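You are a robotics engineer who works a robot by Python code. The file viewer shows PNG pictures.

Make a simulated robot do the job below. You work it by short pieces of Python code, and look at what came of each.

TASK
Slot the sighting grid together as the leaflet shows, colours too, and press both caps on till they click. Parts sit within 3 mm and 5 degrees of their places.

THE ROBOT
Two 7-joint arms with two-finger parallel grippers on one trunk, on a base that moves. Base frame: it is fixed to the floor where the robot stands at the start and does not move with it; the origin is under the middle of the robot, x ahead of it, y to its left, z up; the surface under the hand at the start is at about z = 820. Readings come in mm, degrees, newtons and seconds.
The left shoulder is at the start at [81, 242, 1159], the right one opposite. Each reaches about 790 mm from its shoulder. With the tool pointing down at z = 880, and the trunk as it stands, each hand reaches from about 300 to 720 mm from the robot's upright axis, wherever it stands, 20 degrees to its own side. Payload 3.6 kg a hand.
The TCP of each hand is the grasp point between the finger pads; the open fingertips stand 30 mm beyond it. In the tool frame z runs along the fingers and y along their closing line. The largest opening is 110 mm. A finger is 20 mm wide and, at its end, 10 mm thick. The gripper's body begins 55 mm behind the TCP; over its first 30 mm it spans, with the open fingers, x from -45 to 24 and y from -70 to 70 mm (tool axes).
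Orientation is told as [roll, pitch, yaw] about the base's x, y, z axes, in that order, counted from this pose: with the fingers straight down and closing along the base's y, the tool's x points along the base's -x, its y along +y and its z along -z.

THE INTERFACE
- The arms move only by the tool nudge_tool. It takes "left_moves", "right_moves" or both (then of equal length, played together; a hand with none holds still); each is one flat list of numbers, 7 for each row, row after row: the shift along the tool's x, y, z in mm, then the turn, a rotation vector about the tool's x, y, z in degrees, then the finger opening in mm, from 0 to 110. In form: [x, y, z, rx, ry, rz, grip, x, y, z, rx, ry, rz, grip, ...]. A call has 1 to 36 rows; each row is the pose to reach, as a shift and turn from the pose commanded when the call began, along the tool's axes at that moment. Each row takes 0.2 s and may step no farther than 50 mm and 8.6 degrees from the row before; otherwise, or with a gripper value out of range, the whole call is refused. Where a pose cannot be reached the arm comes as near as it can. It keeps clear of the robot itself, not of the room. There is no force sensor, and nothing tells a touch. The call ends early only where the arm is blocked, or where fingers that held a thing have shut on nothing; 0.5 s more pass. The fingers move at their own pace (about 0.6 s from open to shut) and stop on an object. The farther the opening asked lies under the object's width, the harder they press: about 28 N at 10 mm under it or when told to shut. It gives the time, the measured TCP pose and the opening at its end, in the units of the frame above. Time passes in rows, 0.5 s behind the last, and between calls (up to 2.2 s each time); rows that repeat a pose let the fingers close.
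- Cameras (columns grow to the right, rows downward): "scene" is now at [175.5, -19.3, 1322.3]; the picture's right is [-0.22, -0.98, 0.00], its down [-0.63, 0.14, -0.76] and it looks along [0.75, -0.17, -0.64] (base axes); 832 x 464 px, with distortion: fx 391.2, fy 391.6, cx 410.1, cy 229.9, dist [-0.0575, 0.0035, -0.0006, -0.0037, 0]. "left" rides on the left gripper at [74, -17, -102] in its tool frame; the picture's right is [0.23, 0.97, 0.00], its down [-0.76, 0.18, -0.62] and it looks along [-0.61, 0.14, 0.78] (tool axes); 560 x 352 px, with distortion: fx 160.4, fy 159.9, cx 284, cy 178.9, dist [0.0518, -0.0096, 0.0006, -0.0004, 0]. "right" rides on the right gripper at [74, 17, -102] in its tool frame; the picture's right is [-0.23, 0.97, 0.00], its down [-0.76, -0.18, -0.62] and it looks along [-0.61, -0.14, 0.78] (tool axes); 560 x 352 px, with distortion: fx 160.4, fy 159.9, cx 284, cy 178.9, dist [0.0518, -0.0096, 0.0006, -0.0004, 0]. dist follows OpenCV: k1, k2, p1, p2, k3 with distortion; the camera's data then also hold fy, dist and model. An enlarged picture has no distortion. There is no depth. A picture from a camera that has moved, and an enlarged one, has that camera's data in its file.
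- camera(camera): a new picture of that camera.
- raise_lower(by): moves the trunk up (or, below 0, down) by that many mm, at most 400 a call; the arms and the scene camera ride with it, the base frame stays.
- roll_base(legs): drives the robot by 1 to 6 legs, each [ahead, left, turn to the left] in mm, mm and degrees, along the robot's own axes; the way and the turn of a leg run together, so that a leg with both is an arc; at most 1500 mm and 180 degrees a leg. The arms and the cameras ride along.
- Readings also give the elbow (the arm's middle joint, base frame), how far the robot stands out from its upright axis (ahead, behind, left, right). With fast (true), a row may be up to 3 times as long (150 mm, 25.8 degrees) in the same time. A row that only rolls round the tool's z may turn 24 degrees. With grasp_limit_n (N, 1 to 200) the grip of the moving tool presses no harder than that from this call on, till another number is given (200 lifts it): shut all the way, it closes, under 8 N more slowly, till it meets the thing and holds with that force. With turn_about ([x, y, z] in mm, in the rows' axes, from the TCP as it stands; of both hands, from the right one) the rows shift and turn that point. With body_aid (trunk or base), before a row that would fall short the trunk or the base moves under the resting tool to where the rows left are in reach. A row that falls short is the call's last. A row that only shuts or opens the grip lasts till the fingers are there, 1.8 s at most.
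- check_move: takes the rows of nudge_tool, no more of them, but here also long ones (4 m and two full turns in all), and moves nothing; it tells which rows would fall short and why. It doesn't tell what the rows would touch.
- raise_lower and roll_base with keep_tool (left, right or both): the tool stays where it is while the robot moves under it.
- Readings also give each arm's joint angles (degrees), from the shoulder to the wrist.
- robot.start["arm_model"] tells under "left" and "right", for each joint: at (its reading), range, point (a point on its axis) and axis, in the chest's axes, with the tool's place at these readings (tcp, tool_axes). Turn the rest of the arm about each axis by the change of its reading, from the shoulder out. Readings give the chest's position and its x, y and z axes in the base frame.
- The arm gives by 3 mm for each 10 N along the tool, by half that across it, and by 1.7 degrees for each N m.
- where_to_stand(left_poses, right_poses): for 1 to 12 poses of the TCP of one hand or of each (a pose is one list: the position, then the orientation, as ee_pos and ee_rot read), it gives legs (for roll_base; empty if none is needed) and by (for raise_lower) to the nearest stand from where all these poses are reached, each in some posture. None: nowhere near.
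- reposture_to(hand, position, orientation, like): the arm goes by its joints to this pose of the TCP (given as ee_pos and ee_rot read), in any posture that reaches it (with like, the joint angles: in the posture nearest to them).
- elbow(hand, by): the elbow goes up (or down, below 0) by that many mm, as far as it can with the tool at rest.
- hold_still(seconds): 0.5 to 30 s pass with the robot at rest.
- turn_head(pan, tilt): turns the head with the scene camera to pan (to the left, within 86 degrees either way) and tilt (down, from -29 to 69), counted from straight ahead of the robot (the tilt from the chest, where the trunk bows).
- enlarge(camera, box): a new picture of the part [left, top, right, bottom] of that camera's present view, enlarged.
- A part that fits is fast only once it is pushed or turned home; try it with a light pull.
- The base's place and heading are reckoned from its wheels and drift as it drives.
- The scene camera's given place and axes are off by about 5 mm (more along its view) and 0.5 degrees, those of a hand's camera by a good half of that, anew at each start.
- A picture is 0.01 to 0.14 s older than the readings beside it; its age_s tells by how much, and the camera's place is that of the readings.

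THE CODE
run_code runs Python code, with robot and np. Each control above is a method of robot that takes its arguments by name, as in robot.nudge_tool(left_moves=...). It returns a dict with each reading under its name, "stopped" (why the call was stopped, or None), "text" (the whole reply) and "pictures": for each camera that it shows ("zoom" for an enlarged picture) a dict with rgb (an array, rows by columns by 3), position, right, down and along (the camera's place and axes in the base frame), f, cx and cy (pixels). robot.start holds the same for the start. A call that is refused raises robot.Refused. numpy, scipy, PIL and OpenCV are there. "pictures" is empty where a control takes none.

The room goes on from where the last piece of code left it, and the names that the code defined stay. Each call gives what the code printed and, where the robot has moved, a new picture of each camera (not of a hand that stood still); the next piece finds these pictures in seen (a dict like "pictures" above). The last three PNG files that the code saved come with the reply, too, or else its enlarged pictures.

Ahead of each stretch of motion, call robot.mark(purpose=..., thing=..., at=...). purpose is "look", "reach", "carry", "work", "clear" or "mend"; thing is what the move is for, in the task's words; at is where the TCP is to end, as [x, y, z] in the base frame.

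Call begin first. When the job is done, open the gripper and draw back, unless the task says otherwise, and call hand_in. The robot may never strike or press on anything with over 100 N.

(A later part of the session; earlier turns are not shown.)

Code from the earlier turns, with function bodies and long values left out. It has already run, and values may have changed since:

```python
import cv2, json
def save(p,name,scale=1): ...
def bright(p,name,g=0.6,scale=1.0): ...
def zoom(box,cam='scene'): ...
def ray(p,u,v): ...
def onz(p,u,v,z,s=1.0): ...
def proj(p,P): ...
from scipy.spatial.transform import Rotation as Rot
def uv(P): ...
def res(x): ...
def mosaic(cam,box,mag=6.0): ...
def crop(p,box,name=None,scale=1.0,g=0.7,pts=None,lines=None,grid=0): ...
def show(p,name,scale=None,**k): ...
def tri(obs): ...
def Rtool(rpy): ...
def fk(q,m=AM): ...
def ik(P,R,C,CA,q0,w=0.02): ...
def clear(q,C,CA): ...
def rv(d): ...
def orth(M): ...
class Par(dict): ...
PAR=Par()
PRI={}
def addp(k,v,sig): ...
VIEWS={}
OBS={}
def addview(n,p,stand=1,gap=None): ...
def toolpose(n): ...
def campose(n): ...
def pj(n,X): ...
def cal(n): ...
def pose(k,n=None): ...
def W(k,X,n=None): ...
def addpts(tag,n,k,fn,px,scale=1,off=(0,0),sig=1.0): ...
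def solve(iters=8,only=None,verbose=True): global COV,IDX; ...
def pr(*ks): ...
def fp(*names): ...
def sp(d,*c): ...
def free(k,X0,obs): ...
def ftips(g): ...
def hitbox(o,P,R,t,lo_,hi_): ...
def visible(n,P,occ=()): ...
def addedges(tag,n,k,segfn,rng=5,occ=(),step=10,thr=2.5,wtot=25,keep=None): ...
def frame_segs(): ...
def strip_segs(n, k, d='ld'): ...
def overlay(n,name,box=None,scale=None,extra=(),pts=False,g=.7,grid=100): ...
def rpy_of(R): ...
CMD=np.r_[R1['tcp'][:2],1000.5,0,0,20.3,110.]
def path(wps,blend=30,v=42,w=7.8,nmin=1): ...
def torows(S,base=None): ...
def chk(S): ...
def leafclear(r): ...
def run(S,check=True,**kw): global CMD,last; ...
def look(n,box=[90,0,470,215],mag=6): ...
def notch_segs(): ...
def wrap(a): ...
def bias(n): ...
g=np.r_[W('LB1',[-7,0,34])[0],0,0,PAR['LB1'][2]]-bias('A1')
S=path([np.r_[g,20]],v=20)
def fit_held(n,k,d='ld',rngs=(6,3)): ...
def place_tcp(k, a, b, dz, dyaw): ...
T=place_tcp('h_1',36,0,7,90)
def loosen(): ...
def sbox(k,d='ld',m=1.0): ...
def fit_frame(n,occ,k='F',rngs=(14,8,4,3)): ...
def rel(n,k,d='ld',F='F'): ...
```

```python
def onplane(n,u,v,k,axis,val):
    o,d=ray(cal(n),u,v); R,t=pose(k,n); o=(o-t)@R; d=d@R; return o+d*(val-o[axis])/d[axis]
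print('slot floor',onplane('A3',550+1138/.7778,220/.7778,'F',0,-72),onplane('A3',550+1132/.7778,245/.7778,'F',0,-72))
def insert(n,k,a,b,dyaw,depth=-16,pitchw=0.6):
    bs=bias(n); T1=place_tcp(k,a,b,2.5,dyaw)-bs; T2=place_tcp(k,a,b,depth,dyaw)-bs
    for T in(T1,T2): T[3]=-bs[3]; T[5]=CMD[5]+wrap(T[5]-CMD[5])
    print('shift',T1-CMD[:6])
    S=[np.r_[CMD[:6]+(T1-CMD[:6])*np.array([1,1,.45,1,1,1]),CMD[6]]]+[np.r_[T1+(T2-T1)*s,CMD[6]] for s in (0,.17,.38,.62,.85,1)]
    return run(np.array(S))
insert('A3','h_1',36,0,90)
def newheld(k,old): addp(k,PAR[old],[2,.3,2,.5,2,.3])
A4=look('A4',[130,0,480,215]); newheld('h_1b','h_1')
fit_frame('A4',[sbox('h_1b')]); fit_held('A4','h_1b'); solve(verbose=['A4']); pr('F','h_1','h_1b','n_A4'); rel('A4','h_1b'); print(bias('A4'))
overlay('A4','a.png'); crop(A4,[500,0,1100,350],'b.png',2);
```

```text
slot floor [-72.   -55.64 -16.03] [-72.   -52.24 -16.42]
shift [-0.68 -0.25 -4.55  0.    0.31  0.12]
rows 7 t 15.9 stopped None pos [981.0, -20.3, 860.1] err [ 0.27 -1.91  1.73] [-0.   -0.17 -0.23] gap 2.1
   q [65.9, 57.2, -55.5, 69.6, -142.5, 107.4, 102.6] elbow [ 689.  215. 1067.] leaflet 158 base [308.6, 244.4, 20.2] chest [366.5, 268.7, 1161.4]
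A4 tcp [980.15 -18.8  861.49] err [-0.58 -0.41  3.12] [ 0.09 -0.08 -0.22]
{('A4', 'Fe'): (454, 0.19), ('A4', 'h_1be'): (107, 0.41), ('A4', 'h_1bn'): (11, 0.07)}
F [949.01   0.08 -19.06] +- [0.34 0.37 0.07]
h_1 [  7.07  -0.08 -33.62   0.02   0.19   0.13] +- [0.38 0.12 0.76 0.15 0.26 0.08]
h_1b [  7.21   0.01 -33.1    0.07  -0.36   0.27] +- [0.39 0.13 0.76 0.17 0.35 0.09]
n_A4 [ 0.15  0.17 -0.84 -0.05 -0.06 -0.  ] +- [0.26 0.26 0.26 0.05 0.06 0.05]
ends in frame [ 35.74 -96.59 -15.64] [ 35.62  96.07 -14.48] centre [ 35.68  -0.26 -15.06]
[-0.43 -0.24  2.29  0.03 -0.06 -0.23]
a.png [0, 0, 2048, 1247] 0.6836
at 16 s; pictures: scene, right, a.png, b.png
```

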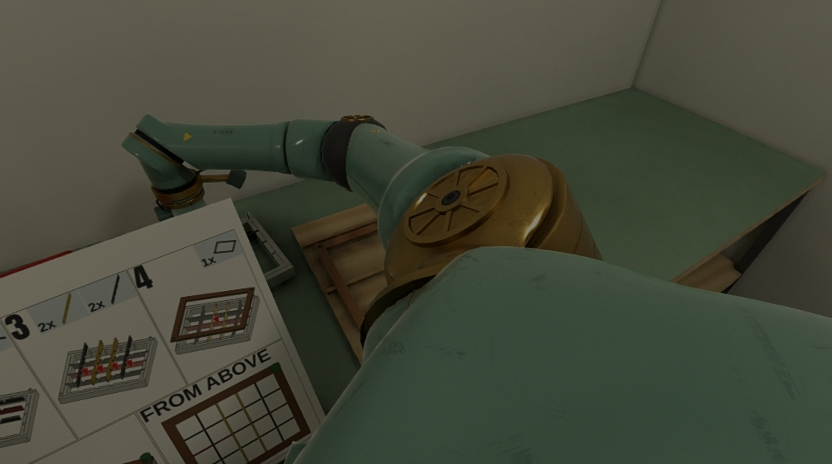

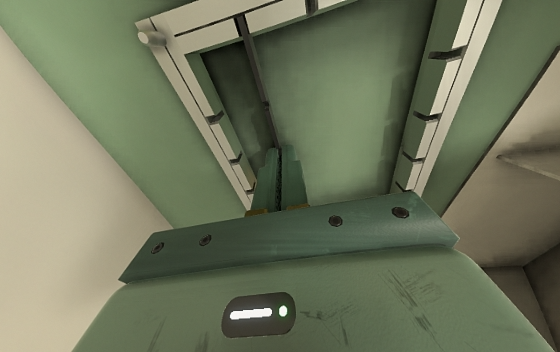

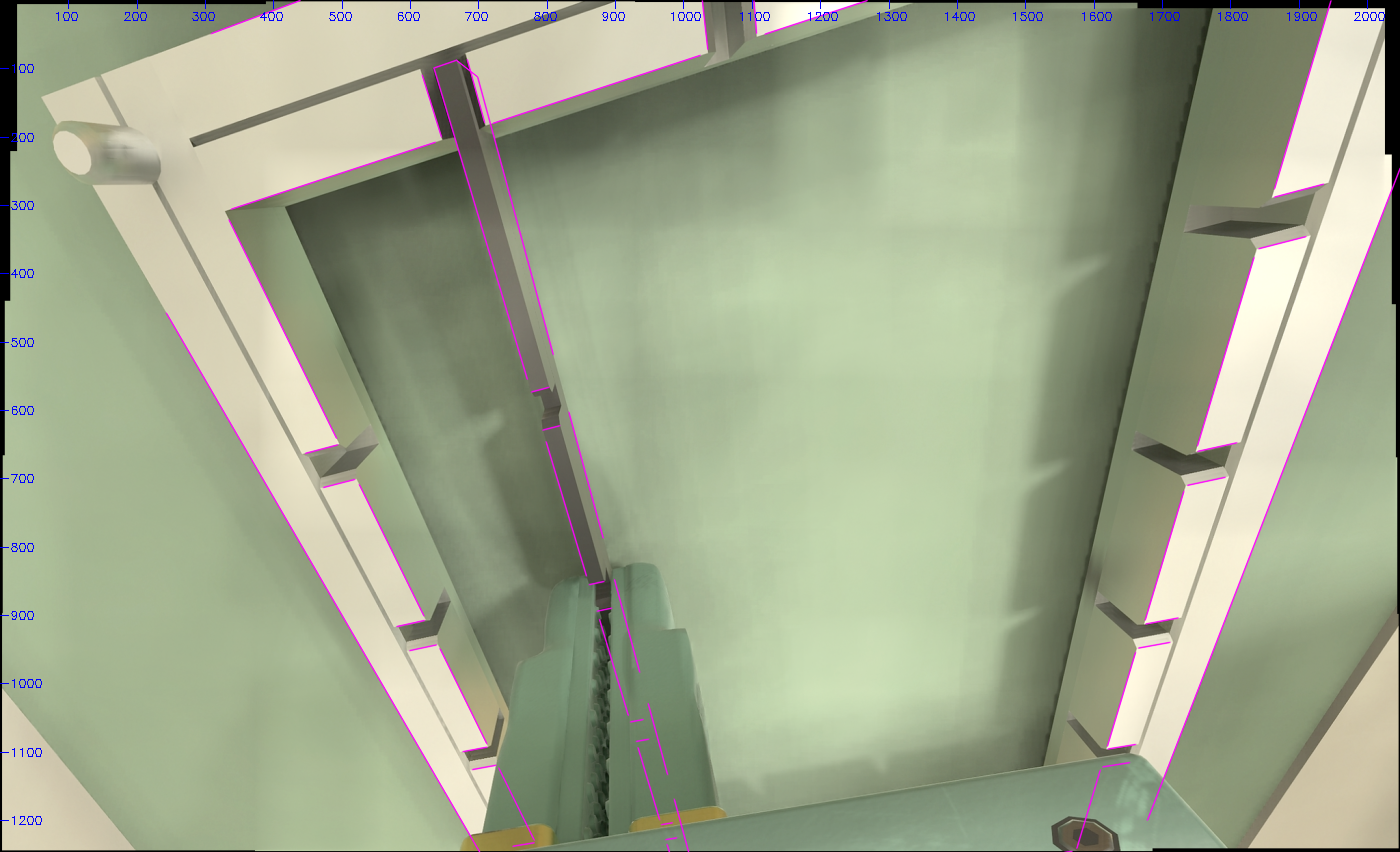

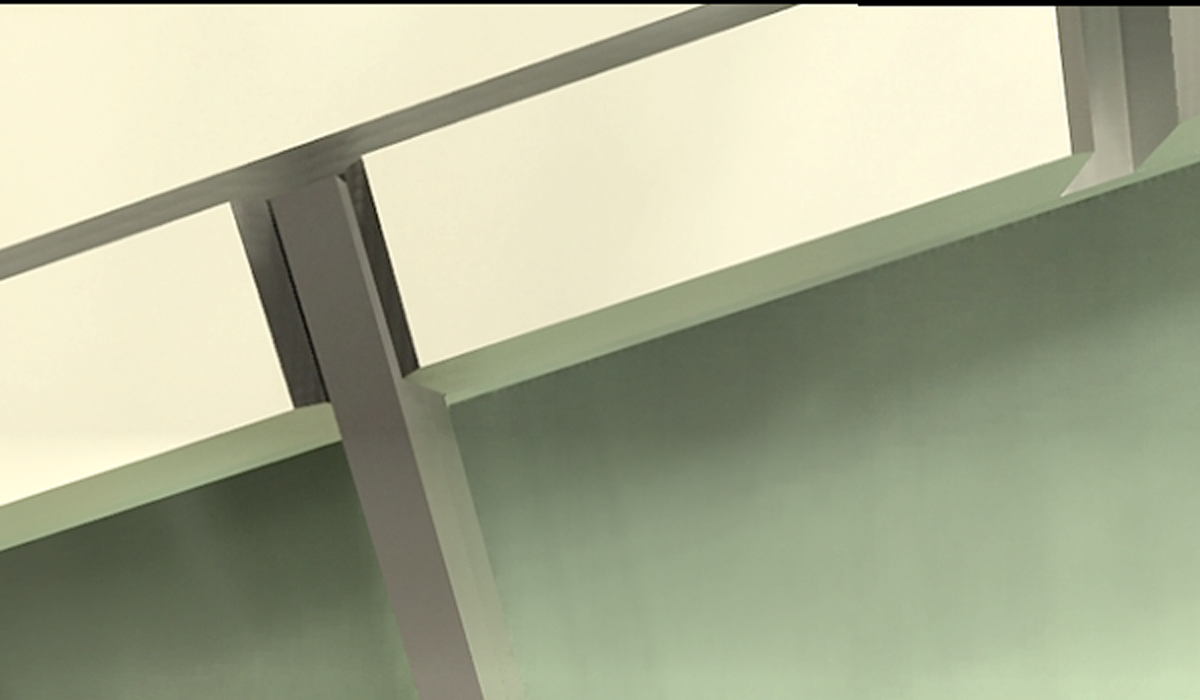

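```python
addp('cd',[156.8,3.05,16],[1,.1,.1])
for k,px in dict(CB1=[862,185,790,503,795,472],CB2=[995,207,943,533,949,500],CY1=[1064,218,1021,547,1028,514],CY2=[1273,252,1263,595,1274,561]).items():
    a=onz(cal('S0t'),px[0],px[1],844,.9156); b=onz(cal('S0t'),px[4],px[5],844,.9156)
    addp(k,np.r_[(a+b)[:2]/2,-28.5],[30,30,5]); addpts(k,'S0t',k,sp('cd',(1,0,1),(-1,0,0),(-1,0,1)),px,.9156,sig=1.5)
CK=['CB1','CB2','CY1','CY2']; solve(only=CK+['cd'],verbose=False)
for k in CK: addedges(k+'e','S0t',k,strip_segs('S0t',k,'cd'),3,wtot=12)
solve(verbose=False); pr(*CK,'cd','LR','LB2')
def release(thing,gap=18,up=32):
    robot.mark(purpose='clear',thing=thing,at=(CMD[:3]+[0,0,up]).round(0).tolist())
    c=np.r_[CMD[:6],gap]; S=[c]+[c+np.array([0,0,up*s,0,0,0,0]) for s in(.15,.5,1)]
    return run(np.array(S))
release('black long strip')
hv=np.r_[W('LR',[7,0,62])[0],0,0,PAR['LR'][2]+180,22]
robot.mark(purpose='reach',thing='red long strip',at=(hv[:3]-[0,0,28]).round(0).tolist())
S=path([np.r_[CMD[:2],925,CMD[3:]],np.r_[hv[:2],925,hv[3:]],hv],blend=[30,30]); print(chk(S)); run(S)
B1=look('B1',[90,0,470,215]); overlay('B1','a.png',extra=[('LR',strip_segs('B1','LR')()+notch_segs())]+[(k,strip_segs('B1',k,'cd')()) for k in CK]);
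```

```text
CB1 [ 697.45 -275.05  -28.61] +- [0.6  0.51 0.13]
CB2 [ 673.85 -318.12  -28.64] +- [0.63 0.53 0.13]
CY1 [ 662.24 -339.73  -28.74] +- [0.64 0.54 0.12]
CY2 [ 627.04 -404.16  -28.63] +- [0.7  0.59 0.13]
cd [156.53   2.96  15.93] +- [0.46 0.06 0.1 ]
LR [ 659.58 -376.27  -29.06] +- [0.67 0.54 0.12]
LB2 [ 527.1 -193.9   61.5] +- [0.58 0.7  0.1 ]
rows 4 t 17.4 stopped None pos [980.1, -19.3, 892.5] err [-0.63 -0.91  2.13] [-0.   -0.27 -0.23] gap 18.3
   q [69.9, 58.8, -56.6, 71.9, -143.0, 112.2, 101.3] elbow [ 694.  215. 1084.] leaflet 159 base [308.6, 244.4, 20.2] chest [366.7, 268.6, 1161.4]
every row is in reach
rows 15 t 20.8 stopped None pos [664.3, -380.5, 891.6] err [-1.4  -0.83  1.36] [-0.1  -0.1   0.26] gap 21.3
   q [68.5, 122.5, -98.9, 86.3, -86.2, 67.1, -13.4] elbow [ 519.  -17. 1230.] leaflet 301 base [308.6, 244.4, 20.2] chest [366.2, 268.5, 1161.7]
B1 tcp [ 663.71 -381.17  891.17] err [-1.99 -1.5   0.93] [-0.07 -0.27  0.22]
a.png [0, 0, 2214, 1247] 0.6323
at 21 s; pictures: scene, right, a.png
```

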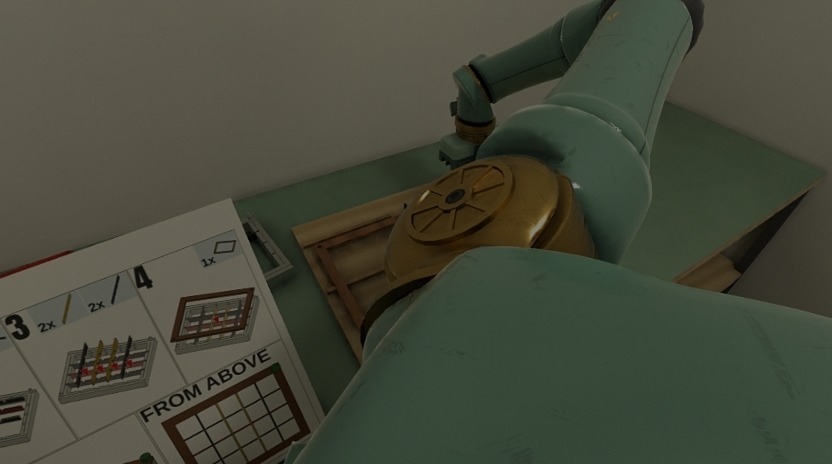

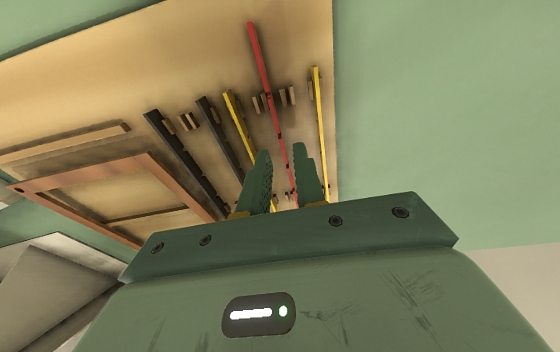

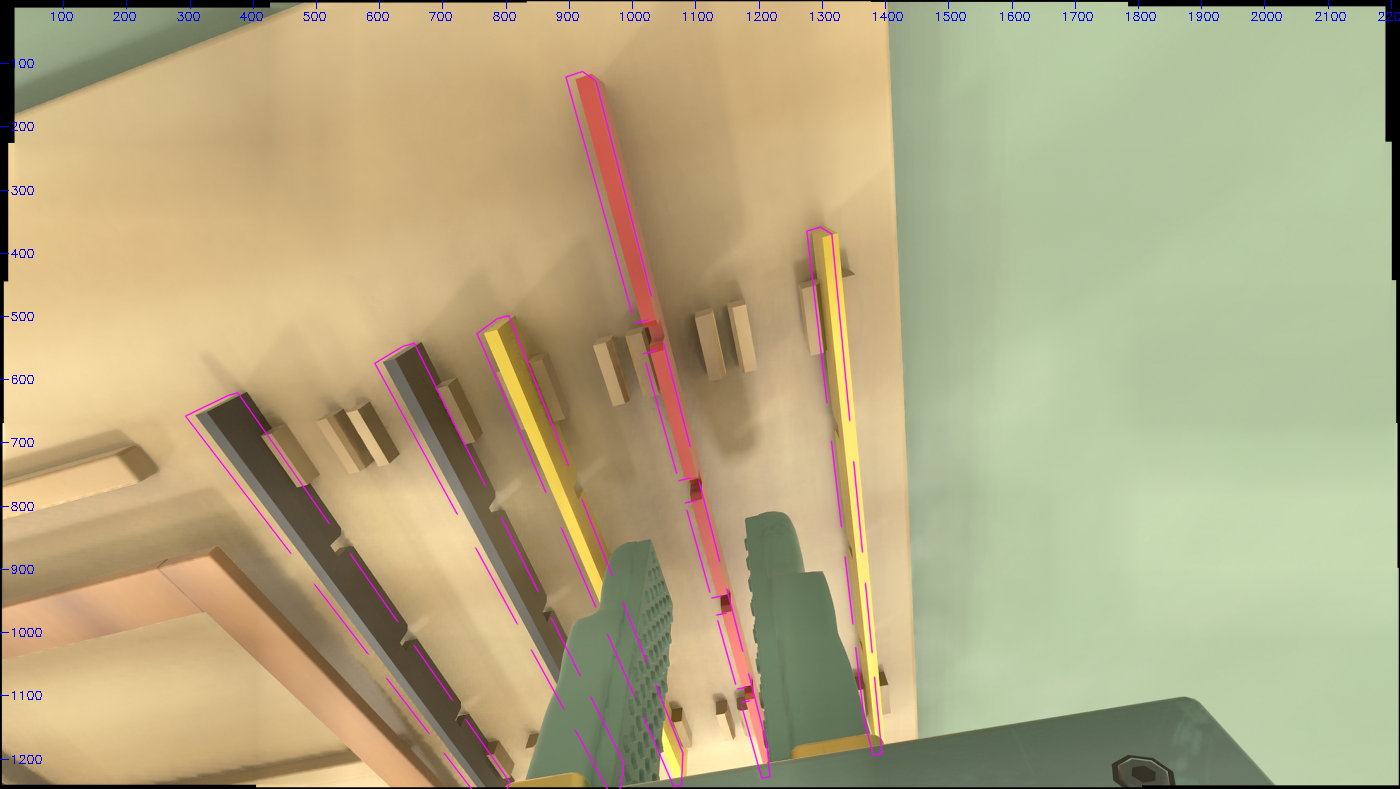

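```python
def coarse(n,items,span=3.5,zs=(-2,-1,0,1,2),occ=(),key=None):
    p=VIEWS[n]; im=cv2.GaussianBlur(p['rgb'].astype(np.float32),(0,0),1.8); gx=cv2.Sobel(im,-1,1,0)/8; gy=cv2.Sobel(im,-1,0,1)/8
    H,Wd=im.shape[:2]; P=[];N=[]
    for k,S in items:
        for a,b in np.array(S,float):
            ab=W(k,[a,b],n); Rc,tc=campose(n)
            if ((ab-tc)@Rc[:,2]).min()<10: continue
            e=pj(n,ab); L=np.linalg.norm(e[1]-e[0]); d=(e[1]-e[0])/L; m=int(np.clip(L//8,1,8))
            X=ab[0]+((np.arange(m)+.5)/m)[:,None]*(ab[1]-ab[0]); q=pj(n,X)
            ok=visible(n,X,occ)&(q[:,0]>35)&(q[:,0]<Wd-35)&(q[:,1]>30)&(q[:,1]<H-30)
            P+=list(X[ok]);N+=[[-d[1],d[0]]]*ok.sum()
    P=np.array(P);N=np.array(N);best=(-1,None)
    for dz in zs:
        for dx in np.arange(-span,span+.01,.25):
            for dy in np.arange(-span,span+.01,.25):
                q=np.round(pj(n,P-[dx,dy,dz])).astype(int); u=np.clip(q[:,0],0,Wd-1);v=np.clip(q[:,1],0,H-1)
                s=np.sqrt(np.minimum(np.linalg.norm(gx[v,u]*N[:,:1]+gy[v,u]*N[:,1:],axis=1),15)).mean()
                if s>best[0]: best=(s,np.array([dx,dy,dz]))
    print('coarse',best); PAR['n_'+n][:3]+=best[1]
def fit_tray(n,ks,own=None):
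    dd=lambda k:'ld' if k[0]=='L' else 'cd'
    coarse(n,[(k,strip_segs(n,k,dd(k))()+(notch_segs() if k[0]=='L' else [])) for k in ks])
    for rng in(5,3):
        for k in ks:
            addedges(k+'e',n,k,strip_segs(n,k,dd(k)),rng,wtot=25 if k==ks[0] else 8)
            if k[0]=='L': addedges(k+'n',n,k,notch_segs,rng,step=4,thr=1.5,wtot=8)
        solve(verbose=[n] if rng==3 else False)
fit_tray('B1',['LR']+CK); pr('m_right','ztray','LR',*CK,'cd','n_B1'); print(bias('B1'))
overlay('B1','a.png',[250,50,1500,1247]);
```

```text
coarse (np.float64(3.040938054312858), array([1.25, 1.  , 1.  ]))
{('B1', 'LRe'): (146, 0.19), ('B1', 'LRn'): (15, 1.43), ('B1', 'CB1e'): (97, 0.59), ('B1', 'CB2e'): (69, 0.54), ('B1', 'CY1e'): (53, 0.17), ('B1', 'CY2e'): (79, 0.43)}
m_right [ 1.27 -1.6   2.57 -0.05  0.13  0.27] +- [0.17 0.35 0.66 0.06 0.06 0.05]
ztray [828.32] +- [0.69]
LR [ 659.04 -377.12  -29.02] +- [0.31 0.35 0.07]
CB1 [ 696.85 -275.82  -28.61] +- [0.31 0.35 0.09]
CB2 [ 673.17 -318.8   -28.6 ] +- [0.31 0.35 0.09]
CY1 [ 661.58 -340.35  -28.64] +- [0.32 0.35 0.09]
CY2 [ 626.65 -405.03  -28.58] +- [0.37 0.38 0.08]
cd [156.43   3.04  15.98] +- [0.32 0.04 0.08]
n_B1 [ 0.29  0.41  0.54  0.04 -0.01 -0.03] +- [0.32 0.28 0.26 0.06 0.06 0.06]
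[-1.7  -1.09  1.47 -0.11 -0.28  0.19]
a.png [250, 50, 1500, 1247] 0.919
at 21 s; pictures: a.png
```

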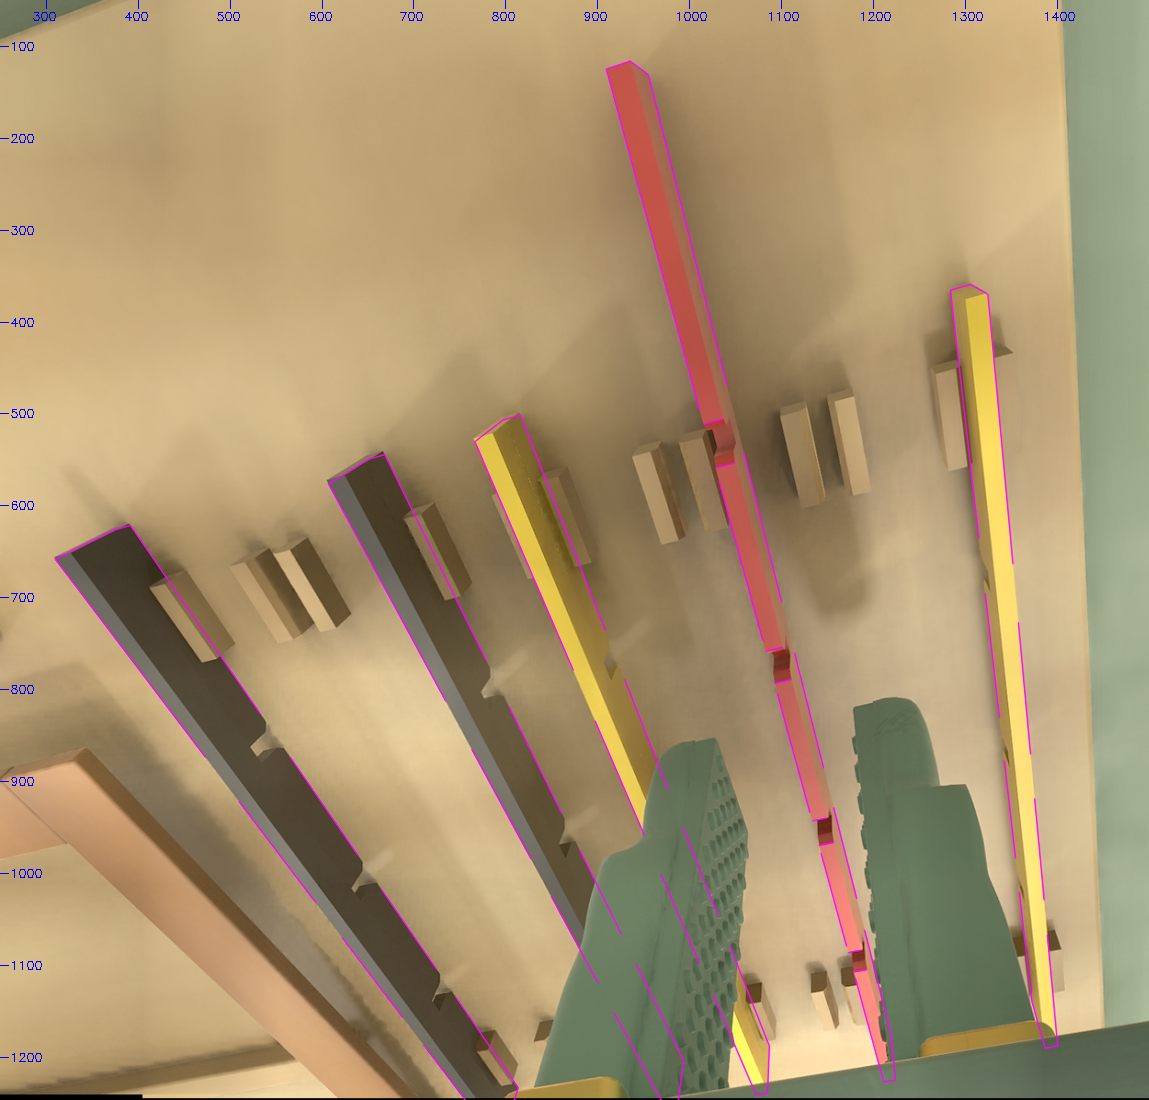

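```python
def grasp(n,k,s,flip,gap=19,h=34):
    g=np.r_[W(k,[s,0,h])[0],0,0,PAR[k][2]+flip]-bias(n); g[5]=CMD[5]+wrap(g[5]-CMD[5]); print('grasp',g)
    d=g-CMD[:6]; S=[np.r_[CMD[:6]+d*np.array([a,a,b,a,a,a]),gap] for a,b in((.5,.15),(1,.5),(1,.85),(1,1))]
    r=run(np.vstack(S+[np.r_[g,0]])); assert 1<r['right_finger_gap']<4
def carry(k,a,b,dyaw,thing,bs=np.array([0,0,1.,0,-.15,-.15]),zt=925,via=None):
    T=place_tcp(k,a,b,7,dyaw); T[3]=0; T=T-bs; print('to',T)
    robot.mark(purpose='carry',thing=thing,at=(T[:3]-[0,0,23]).round(0).tolist())
    wp=[np.r_[CMD[:2],zt,CMD[3:]]]+([] if via is None else [np.r_[via,zt,(CMD[3:6]+T[3:])/2,0]])+[np.r_[T[:2],zt,T[3:],0],np.r_[T,0]]
    return run(path(wp,blend=[30,25] if via is None else [30,150,25]))
grasp('B1','LR',7,180)
B2=look('B2',[215,0,330,170]); addp('h_2',[7,0,-33.6,0,0,0.1],[3,.5,2,.5,1,.3]); fit_held('B2','h_2',rngs=(10,6,3)); pr('h_2')
overlay('B2','b.png')
carry('h_2',0,0,90,'red long strip')
B3=look('B3',[80,0,460,215]); coarse('B3',[('F',frame_segs())],occ=[sbox('h_2')])
fit_frame('B3',[sbox('h_2')],rngs=(5,3)); fit_held('B3','h_2',rngs=(4,3)); solve(verbose=['B2','B3']); pr('F','h_2','n_B3'); rel('B3','h_2'); print(bias('B3'))
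def seated(k,a,b,dyaw):
    RF,tF=pose('F'); addp(k,np.r_[tF+RF@[a,b,-16],0,0,PAR['F'][2]+dyaw],[1,1,3,1,2,.5])
seated('P_L1',36,0,90)
overlay('B3','a.png',extra=[('P_L1',strip_segs('B3','P_L1')()+notch_segs())]);
```

```text
grasp [ 666.86 -379.43  860.86    0.11    0.28  150.79]
rows 5 t 22.4 stopped None pos [666.1, -380.2, 862.4] err [-0.76 -0.77  1.54] [-0.01 -0.18 -0.09] gap 2.4
   q [70.3, 119.6, -103.9, 84.9, -85.1, 62.1, -11.0] elbow [ 530.  -17. 1220.] leaflet 301 base [308.7, 244.4, 20.2] chest [366.4, 268.4, 1161.7]
B2 tcp [ 663.89 -379.57  863.21] err [-2.97 -0.14  2.35] [ 0.12 -0.34 -0.18]
h_2 [  7.3   -0.02 -33.64  -0.01  -0.15   0.21] +- [0.07 0.07 0.25 0.12 0.24 0.06]
b.png [0, 0, 693, 978] 1.1247
to [946.24  -7.18 882.63   0.     0.3   70.87]
rows 16 t 26.0 stopped None pos [945.1, -9.5, 884.1] err [-1.14 -2.32  1.47] [ 0.   -0.1   0.33] gap 2.4
   q [64.8, 63.2, -55.5, 83.6, -141.2, 110.8, 108.9] elbow [ 687.  189. 1079.] leaflet 147 base [308.6, 244.4, 20.2] chest [366.8, 268.7, 1161.1]
B3 tcp [945.31  -7.77 885.13] err [-0.93 -0.59  2.5 ] [-0.06 -0.08  0.15]
coarse (np.float64(3.809133784876188), array([-0.25,  0.  ,  0.  ]))
{('B2', 'h_2e'): (127, 0.68), ('B2', 'h_2n'): (11, 0.62), ('B3', 'Fe'): (570, 0.26), ('B3', 'h_2e'): (127, 0.68), ('B3', 'h_2n'): (11, 0.34)}
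F [948.64  -0.43 -19.07] +- [0.25 0.28 0.05]
h_2 [  7.25  -0.05 -33.77   0.02  -0.03   0.16] +- [0.28 0.11 0.63 0.13 0.22 0.07]
n_B3 [-0.02  0.05 -0.25  0.01  0.07  0.02] +- [0.21 0.2  0.2  0.05 0.06 0.04]
ends in frame [ -0.31 -97.26   8.3 ] [-1.21 95.5   7.59] centre [-0.76 -0.88  7.94]
[-0.95 -0.54  2.25  0.01 -0.06  0.16]
a.png [0, 0, 2213, 1247] 0.6326
at 26 s; pictures: scene, right, b.png, a.png
```

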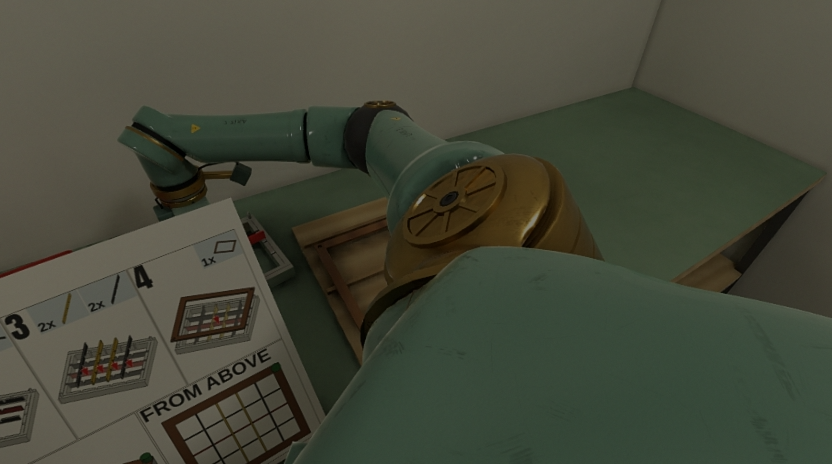

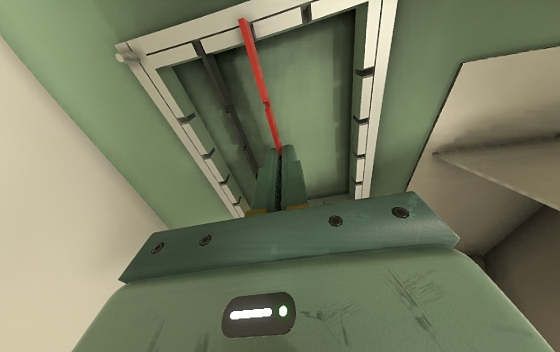

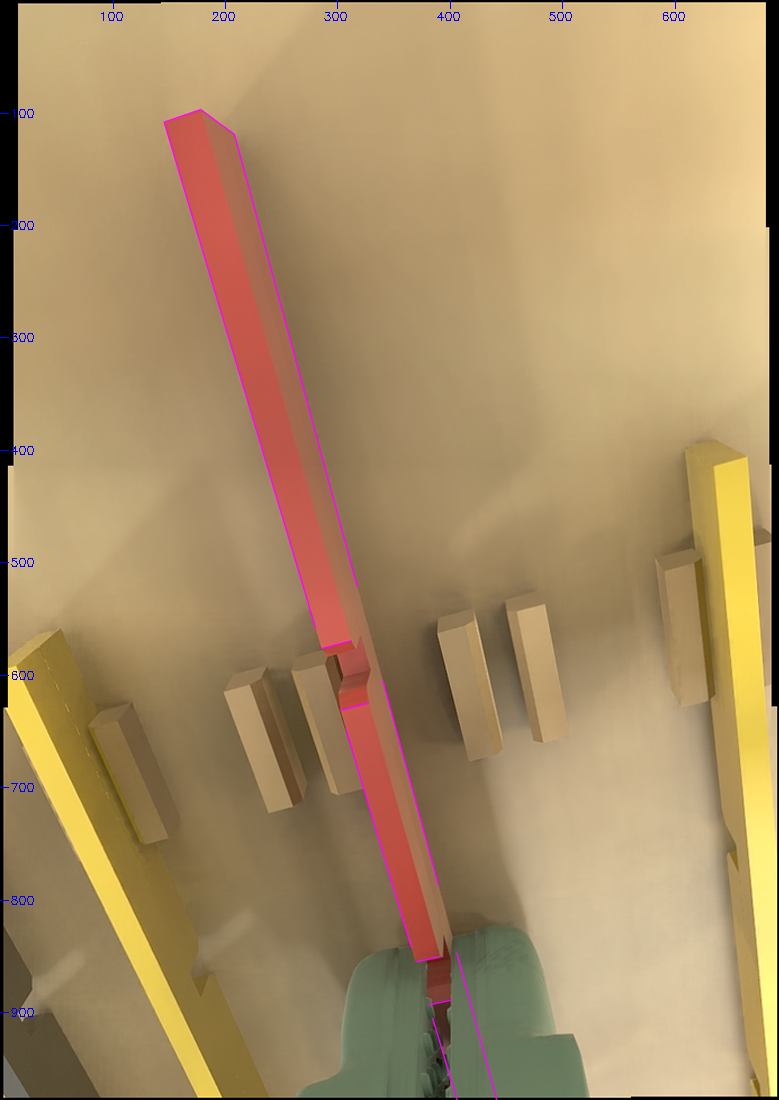

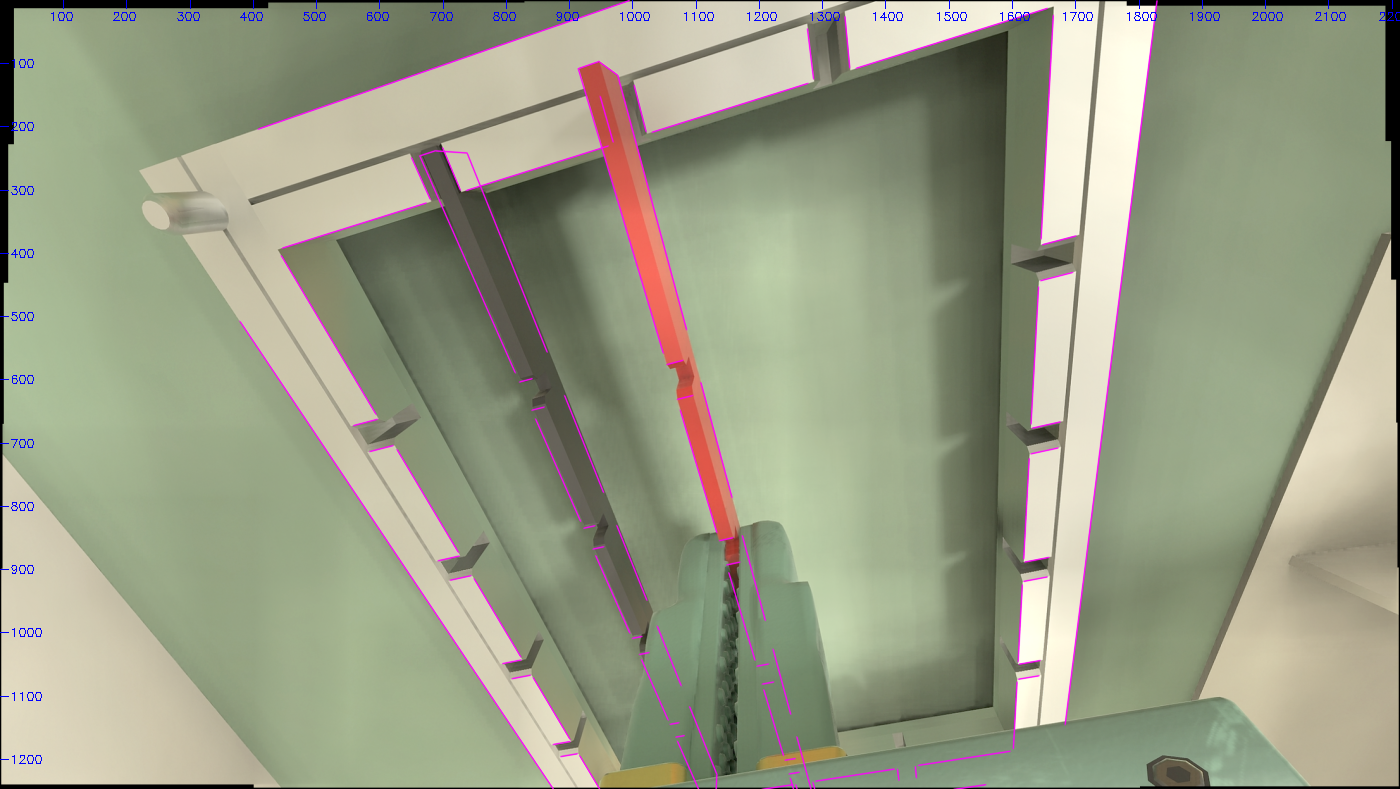

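```python
def insert(n,k,a,b,dyaw,depth=-16.3,yb=-.15):
    bs=bias(n); bs[5]=(bs[5]+yb)/2
    T1=place_tcp(k,a,b,2.5,dyaw)-bs; T2=place_tcp(k,a,b,depth,dyaw)-bs
    for T in(T1,T2): T[3]=-bs[3]; T[5]=CMD[5]+wrap(T[5]-CMD[5])
    print('shift',T1-CMD[:6])
    S=[np.r_[CMD[:6]+(T1-CMD[:6])*np.array([1,1,.45,1,1,1]),CMD[6]]]+[np.r_[T1+(T2-T1)*s,CMD[6]] for s in (0,.17,.38,.62,.85,1)]
    return run(np.array(S))
def after(n,k,d='ld',occ=()):
    p=look(n,[130,0,440,215]); newheld(k+'b',k); oc=[sbox(k+'b',d)]+list(occ)
    coarse(n,[('F',frame_segs())],occ=oc); fit_frame(n,oc,rngs=(5,3)); fit_held(n,k+'b',d)
    solve(only=['n_'+n,k+'b'],verbose=[n]); pr(k,k+'b','n_'+n); rel(n,k+'b',d); print(bias(n))
    overlay(n,'a.png')
    for t in [t for t in OBS if t[0]==n]: del OBS[t]
insert('B3','h_2',0,0,90); after('B4','h_2')
```

```text
shift [ 0.92  0.48 -5.47 -0.01 -0.21 -0.11]
rows 7 t 27.6 stopped None pos [947.2, -8.3, 859.9] err [ 0.04 -1.6   1.54] [ 0.11  0.11 -0.16] gap 2.4
   q [62.0, 61.8, -55.0, 81.7, -141.0, 107.2, 110.3] elbow [ 683.  189. 1070.] leaflet 148 base [308.7, 244.4, 20.2] chest [366.7, 268.7, 1161.1]
B4 tcp [947.18  -6.68 861.1 ] err [0.02 0.02 2.74] [ 0.12  0.12 -0.23]
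coarse (np.float64(3.755755035448836), array([-0.75, -0.25,  0.  ]))
{('B4', 'Fe'): (557, 0.15), ('B4', 'h_2be'): (120, 0.17), ('B4', 'h_2bn'): (11, 0.15)}
h_2 [  7.25  -0.05 -33.77   0.02  -0.03   0.16] +- 
h_2b [  7.25  -0.06 -33.87   0.08  -0.09   0.16] +- [0.08 0.07 0.24 0.12 0.25 0.06]
n_B4 [-0.7  -0.33 -0.32  0.01  0.02  0.05] +- [0.05 0.03 0.04 0.04 0.04 0.02]
ends in frame [ -0.19 -96.17 -16.07] [  0.44  96.59 -16.44] centre [  0.13   0.21 -16.25]
[-0.68 -0.31  2.41  0.14  0.11 -0.18]
a.png [0, 0, 1827, 1247] 0.7663
at 28 s; pictures: scene, right, a.png
```

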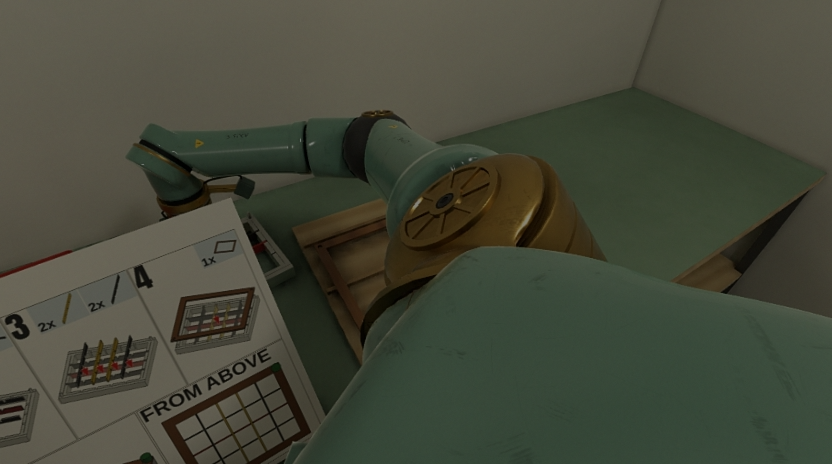

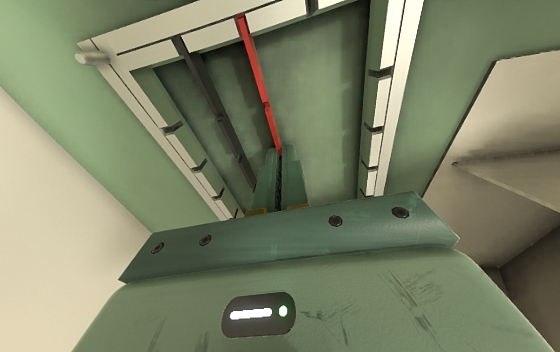

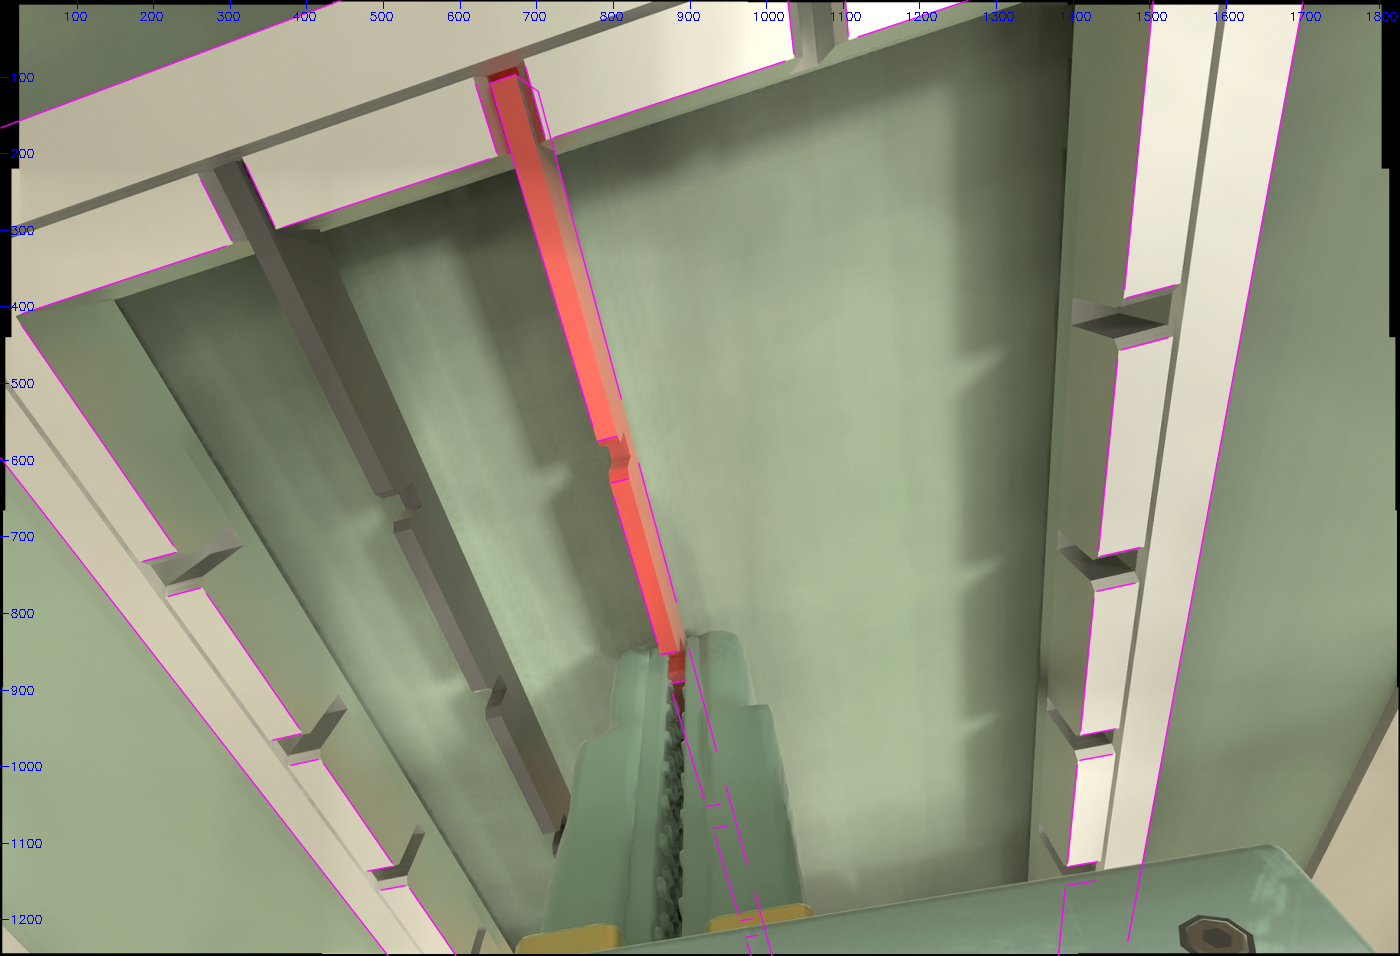

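```python
seated('P_L2',0,0,90)
def reach_path(hv,zt=925,via=None):
    wp=[np.r_[CMD[:2],zt,CMD[3:]]]+([] if via is None else [np.r_[via,zt,(CMD[3:]+hv[3:])/2]])+[np.r_[hv[:2],zt,hv[3:]],hv]
    return path(wp,blend=[30,30] if via is None else [30,150,30])
release('red long strip')
hv=np.r_[W('LB2',[-7,0,61])[0],0,0,PAR['LB2'][2],22]
S=reach_path(hv,via=[720,-170]); t=chk(S); print(t); t2=chk(np.vstack([S,hv-[0,0,30,0,0,0,0]])); print(t2)
if t2.startswith('every row'):
    robot.mark(purpose='reach',thing='black long strip',at=(hv[:3]-[0,0,28]).round(0).tolist())
    run(S)
    C1=look('C1',[60,0,400,215]); fit_tray('C1',['LB2']); pr('LB2','n_C1'); print(bias('C1')); overlay('C1','a.png')
```

```text
rows 4 t 29.1 stopped None pos [947.0, -7.8, 891.5] err [-0.16 -1.1   1.14] [ 0.11  0.21 -0.16] gap 18.3
   q [65.8, 63.3, -55.7, 83.7, -141.5, 112.0, 108.8] elbow [ 689.  186. 1082.] leaflet 148 base [308.6, 244.4, 20.2] chest [366.7, 268.6, 1161.1]
every row is in reach
every row is in reach
rows 15 t 33.0 stopped None pos [521.2, -203.2, 891.3] err [-2.01 -2.26  1.89] [ 0.2  -0.2   0.31] gap 21.4
   q [16.7, 138.1, -101.3, 138.4, -53.9, -1.0, 94.5] elbow [ 543.   85. 1370.] leaflet 301 base [308.7, 244.4, 20.2] chest [366.7, 268.8, 1161.2]
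C1 tcp [ 522.13 -202.81  892.47] err [-1.08 -1.87  3.06] [ 0.2  -0.18  0.27]
coarse (np.float64(2.7936379946166503), array([-0.75, -0.5 , -1.  ]))
{('C1', 'LB2e'): (138, 0.21), ('C1', 'LB2n'): (15, 0.97)}
LB2 [ 526.92 -194.63   61.49] +- [0.27 0.34 0.06]
n_C1 [-0.37 -0.21 -0.71 -0.01  0.01  0.01] +- [0.27 0.27 0.23 0.07 0.06 0.05]
[-1.45 -2.08  2.35  0.2  -0.16  0.27]
a.png [0, 0, 1981, 1247] 0.7067
at 33 s; pictures: scene, right, a.png
```

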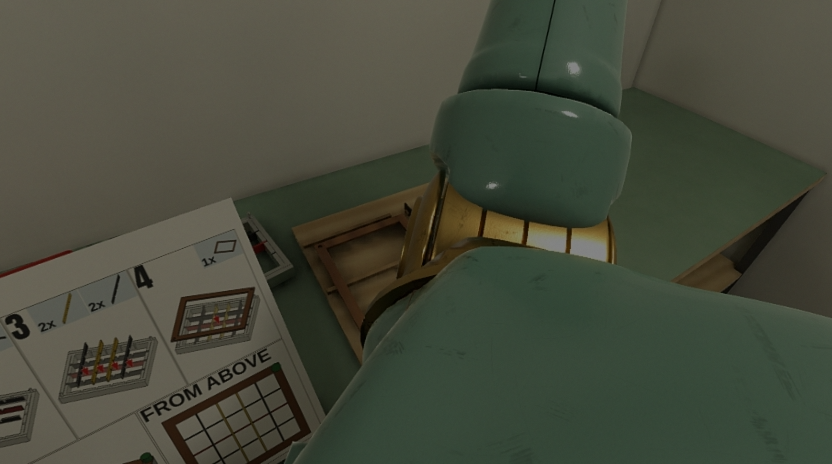

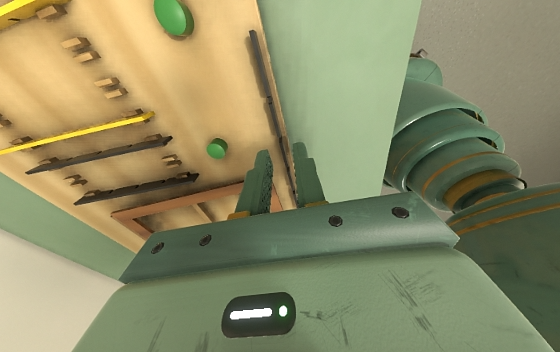

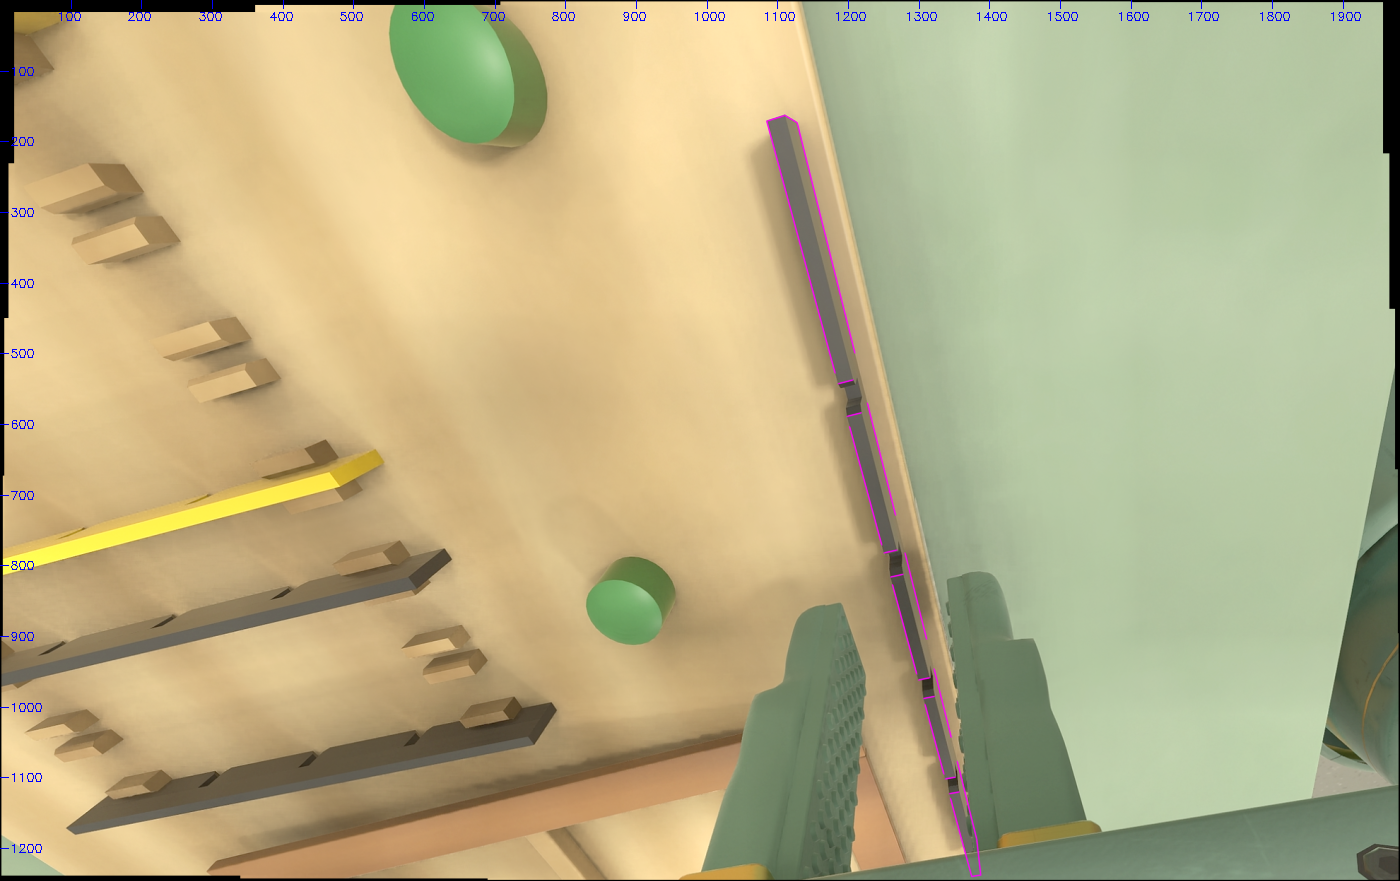

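```python
PAR['n_C1'][5]-=0.2
grasp('C1','LB2',-7,0); PAR['n_C1'][5]+=0.2
C2=look('C2',[215,0,330,170]); addp('h_3',[7,0,-33.8,0,0,0.15],[3,.5,2,.5,1,.3]); fit_held('C2','h_3',rngs=(10,6,3)); pr('h_3')
overlay('C2','b.png',scale=.7)
r=robot.check_move(right_moves=torows([CMD+[0,0,60,0,0,0,0]])); print({k:v for k,v in r.items() if k!='pictures'})
```

```text
grasp [ 525.03 -198.7   860.56   -0.2     0.16   61.41]
rows 5 t 35.1 stopped None pos [522.8, -199.5, 863.8] err [-2.23 -0.8   3.24] [ 0.1  -0.06 -0.11] gap 2.1
   q [6.4, 130.6, -96.8, 137.2, -50.9, -12.3, 101.0] elbow [ 588.   96. 1339.] leaflet 300 base [308.7, 244.4, 20.2] chest [366.6, 268.7, 1160.7]
C2 tcp [ 523.14 -197.3   863.41] err [-1.88  1.41  2.85] [ 0.08 -0.06 -0.1 ]
h_3 [  7.1   -0.38 -37.02   0.44   0.13   0.07] +- [0.38 0.07 0.27 0.19 0.78 0.12]
b.png [0, 0, 693, 978] 0.7
{'stopped': None, 'text': 'every row is in reach', 'every row is in reach': ''}
at 35 s; pictures: scene, right, b.png
```

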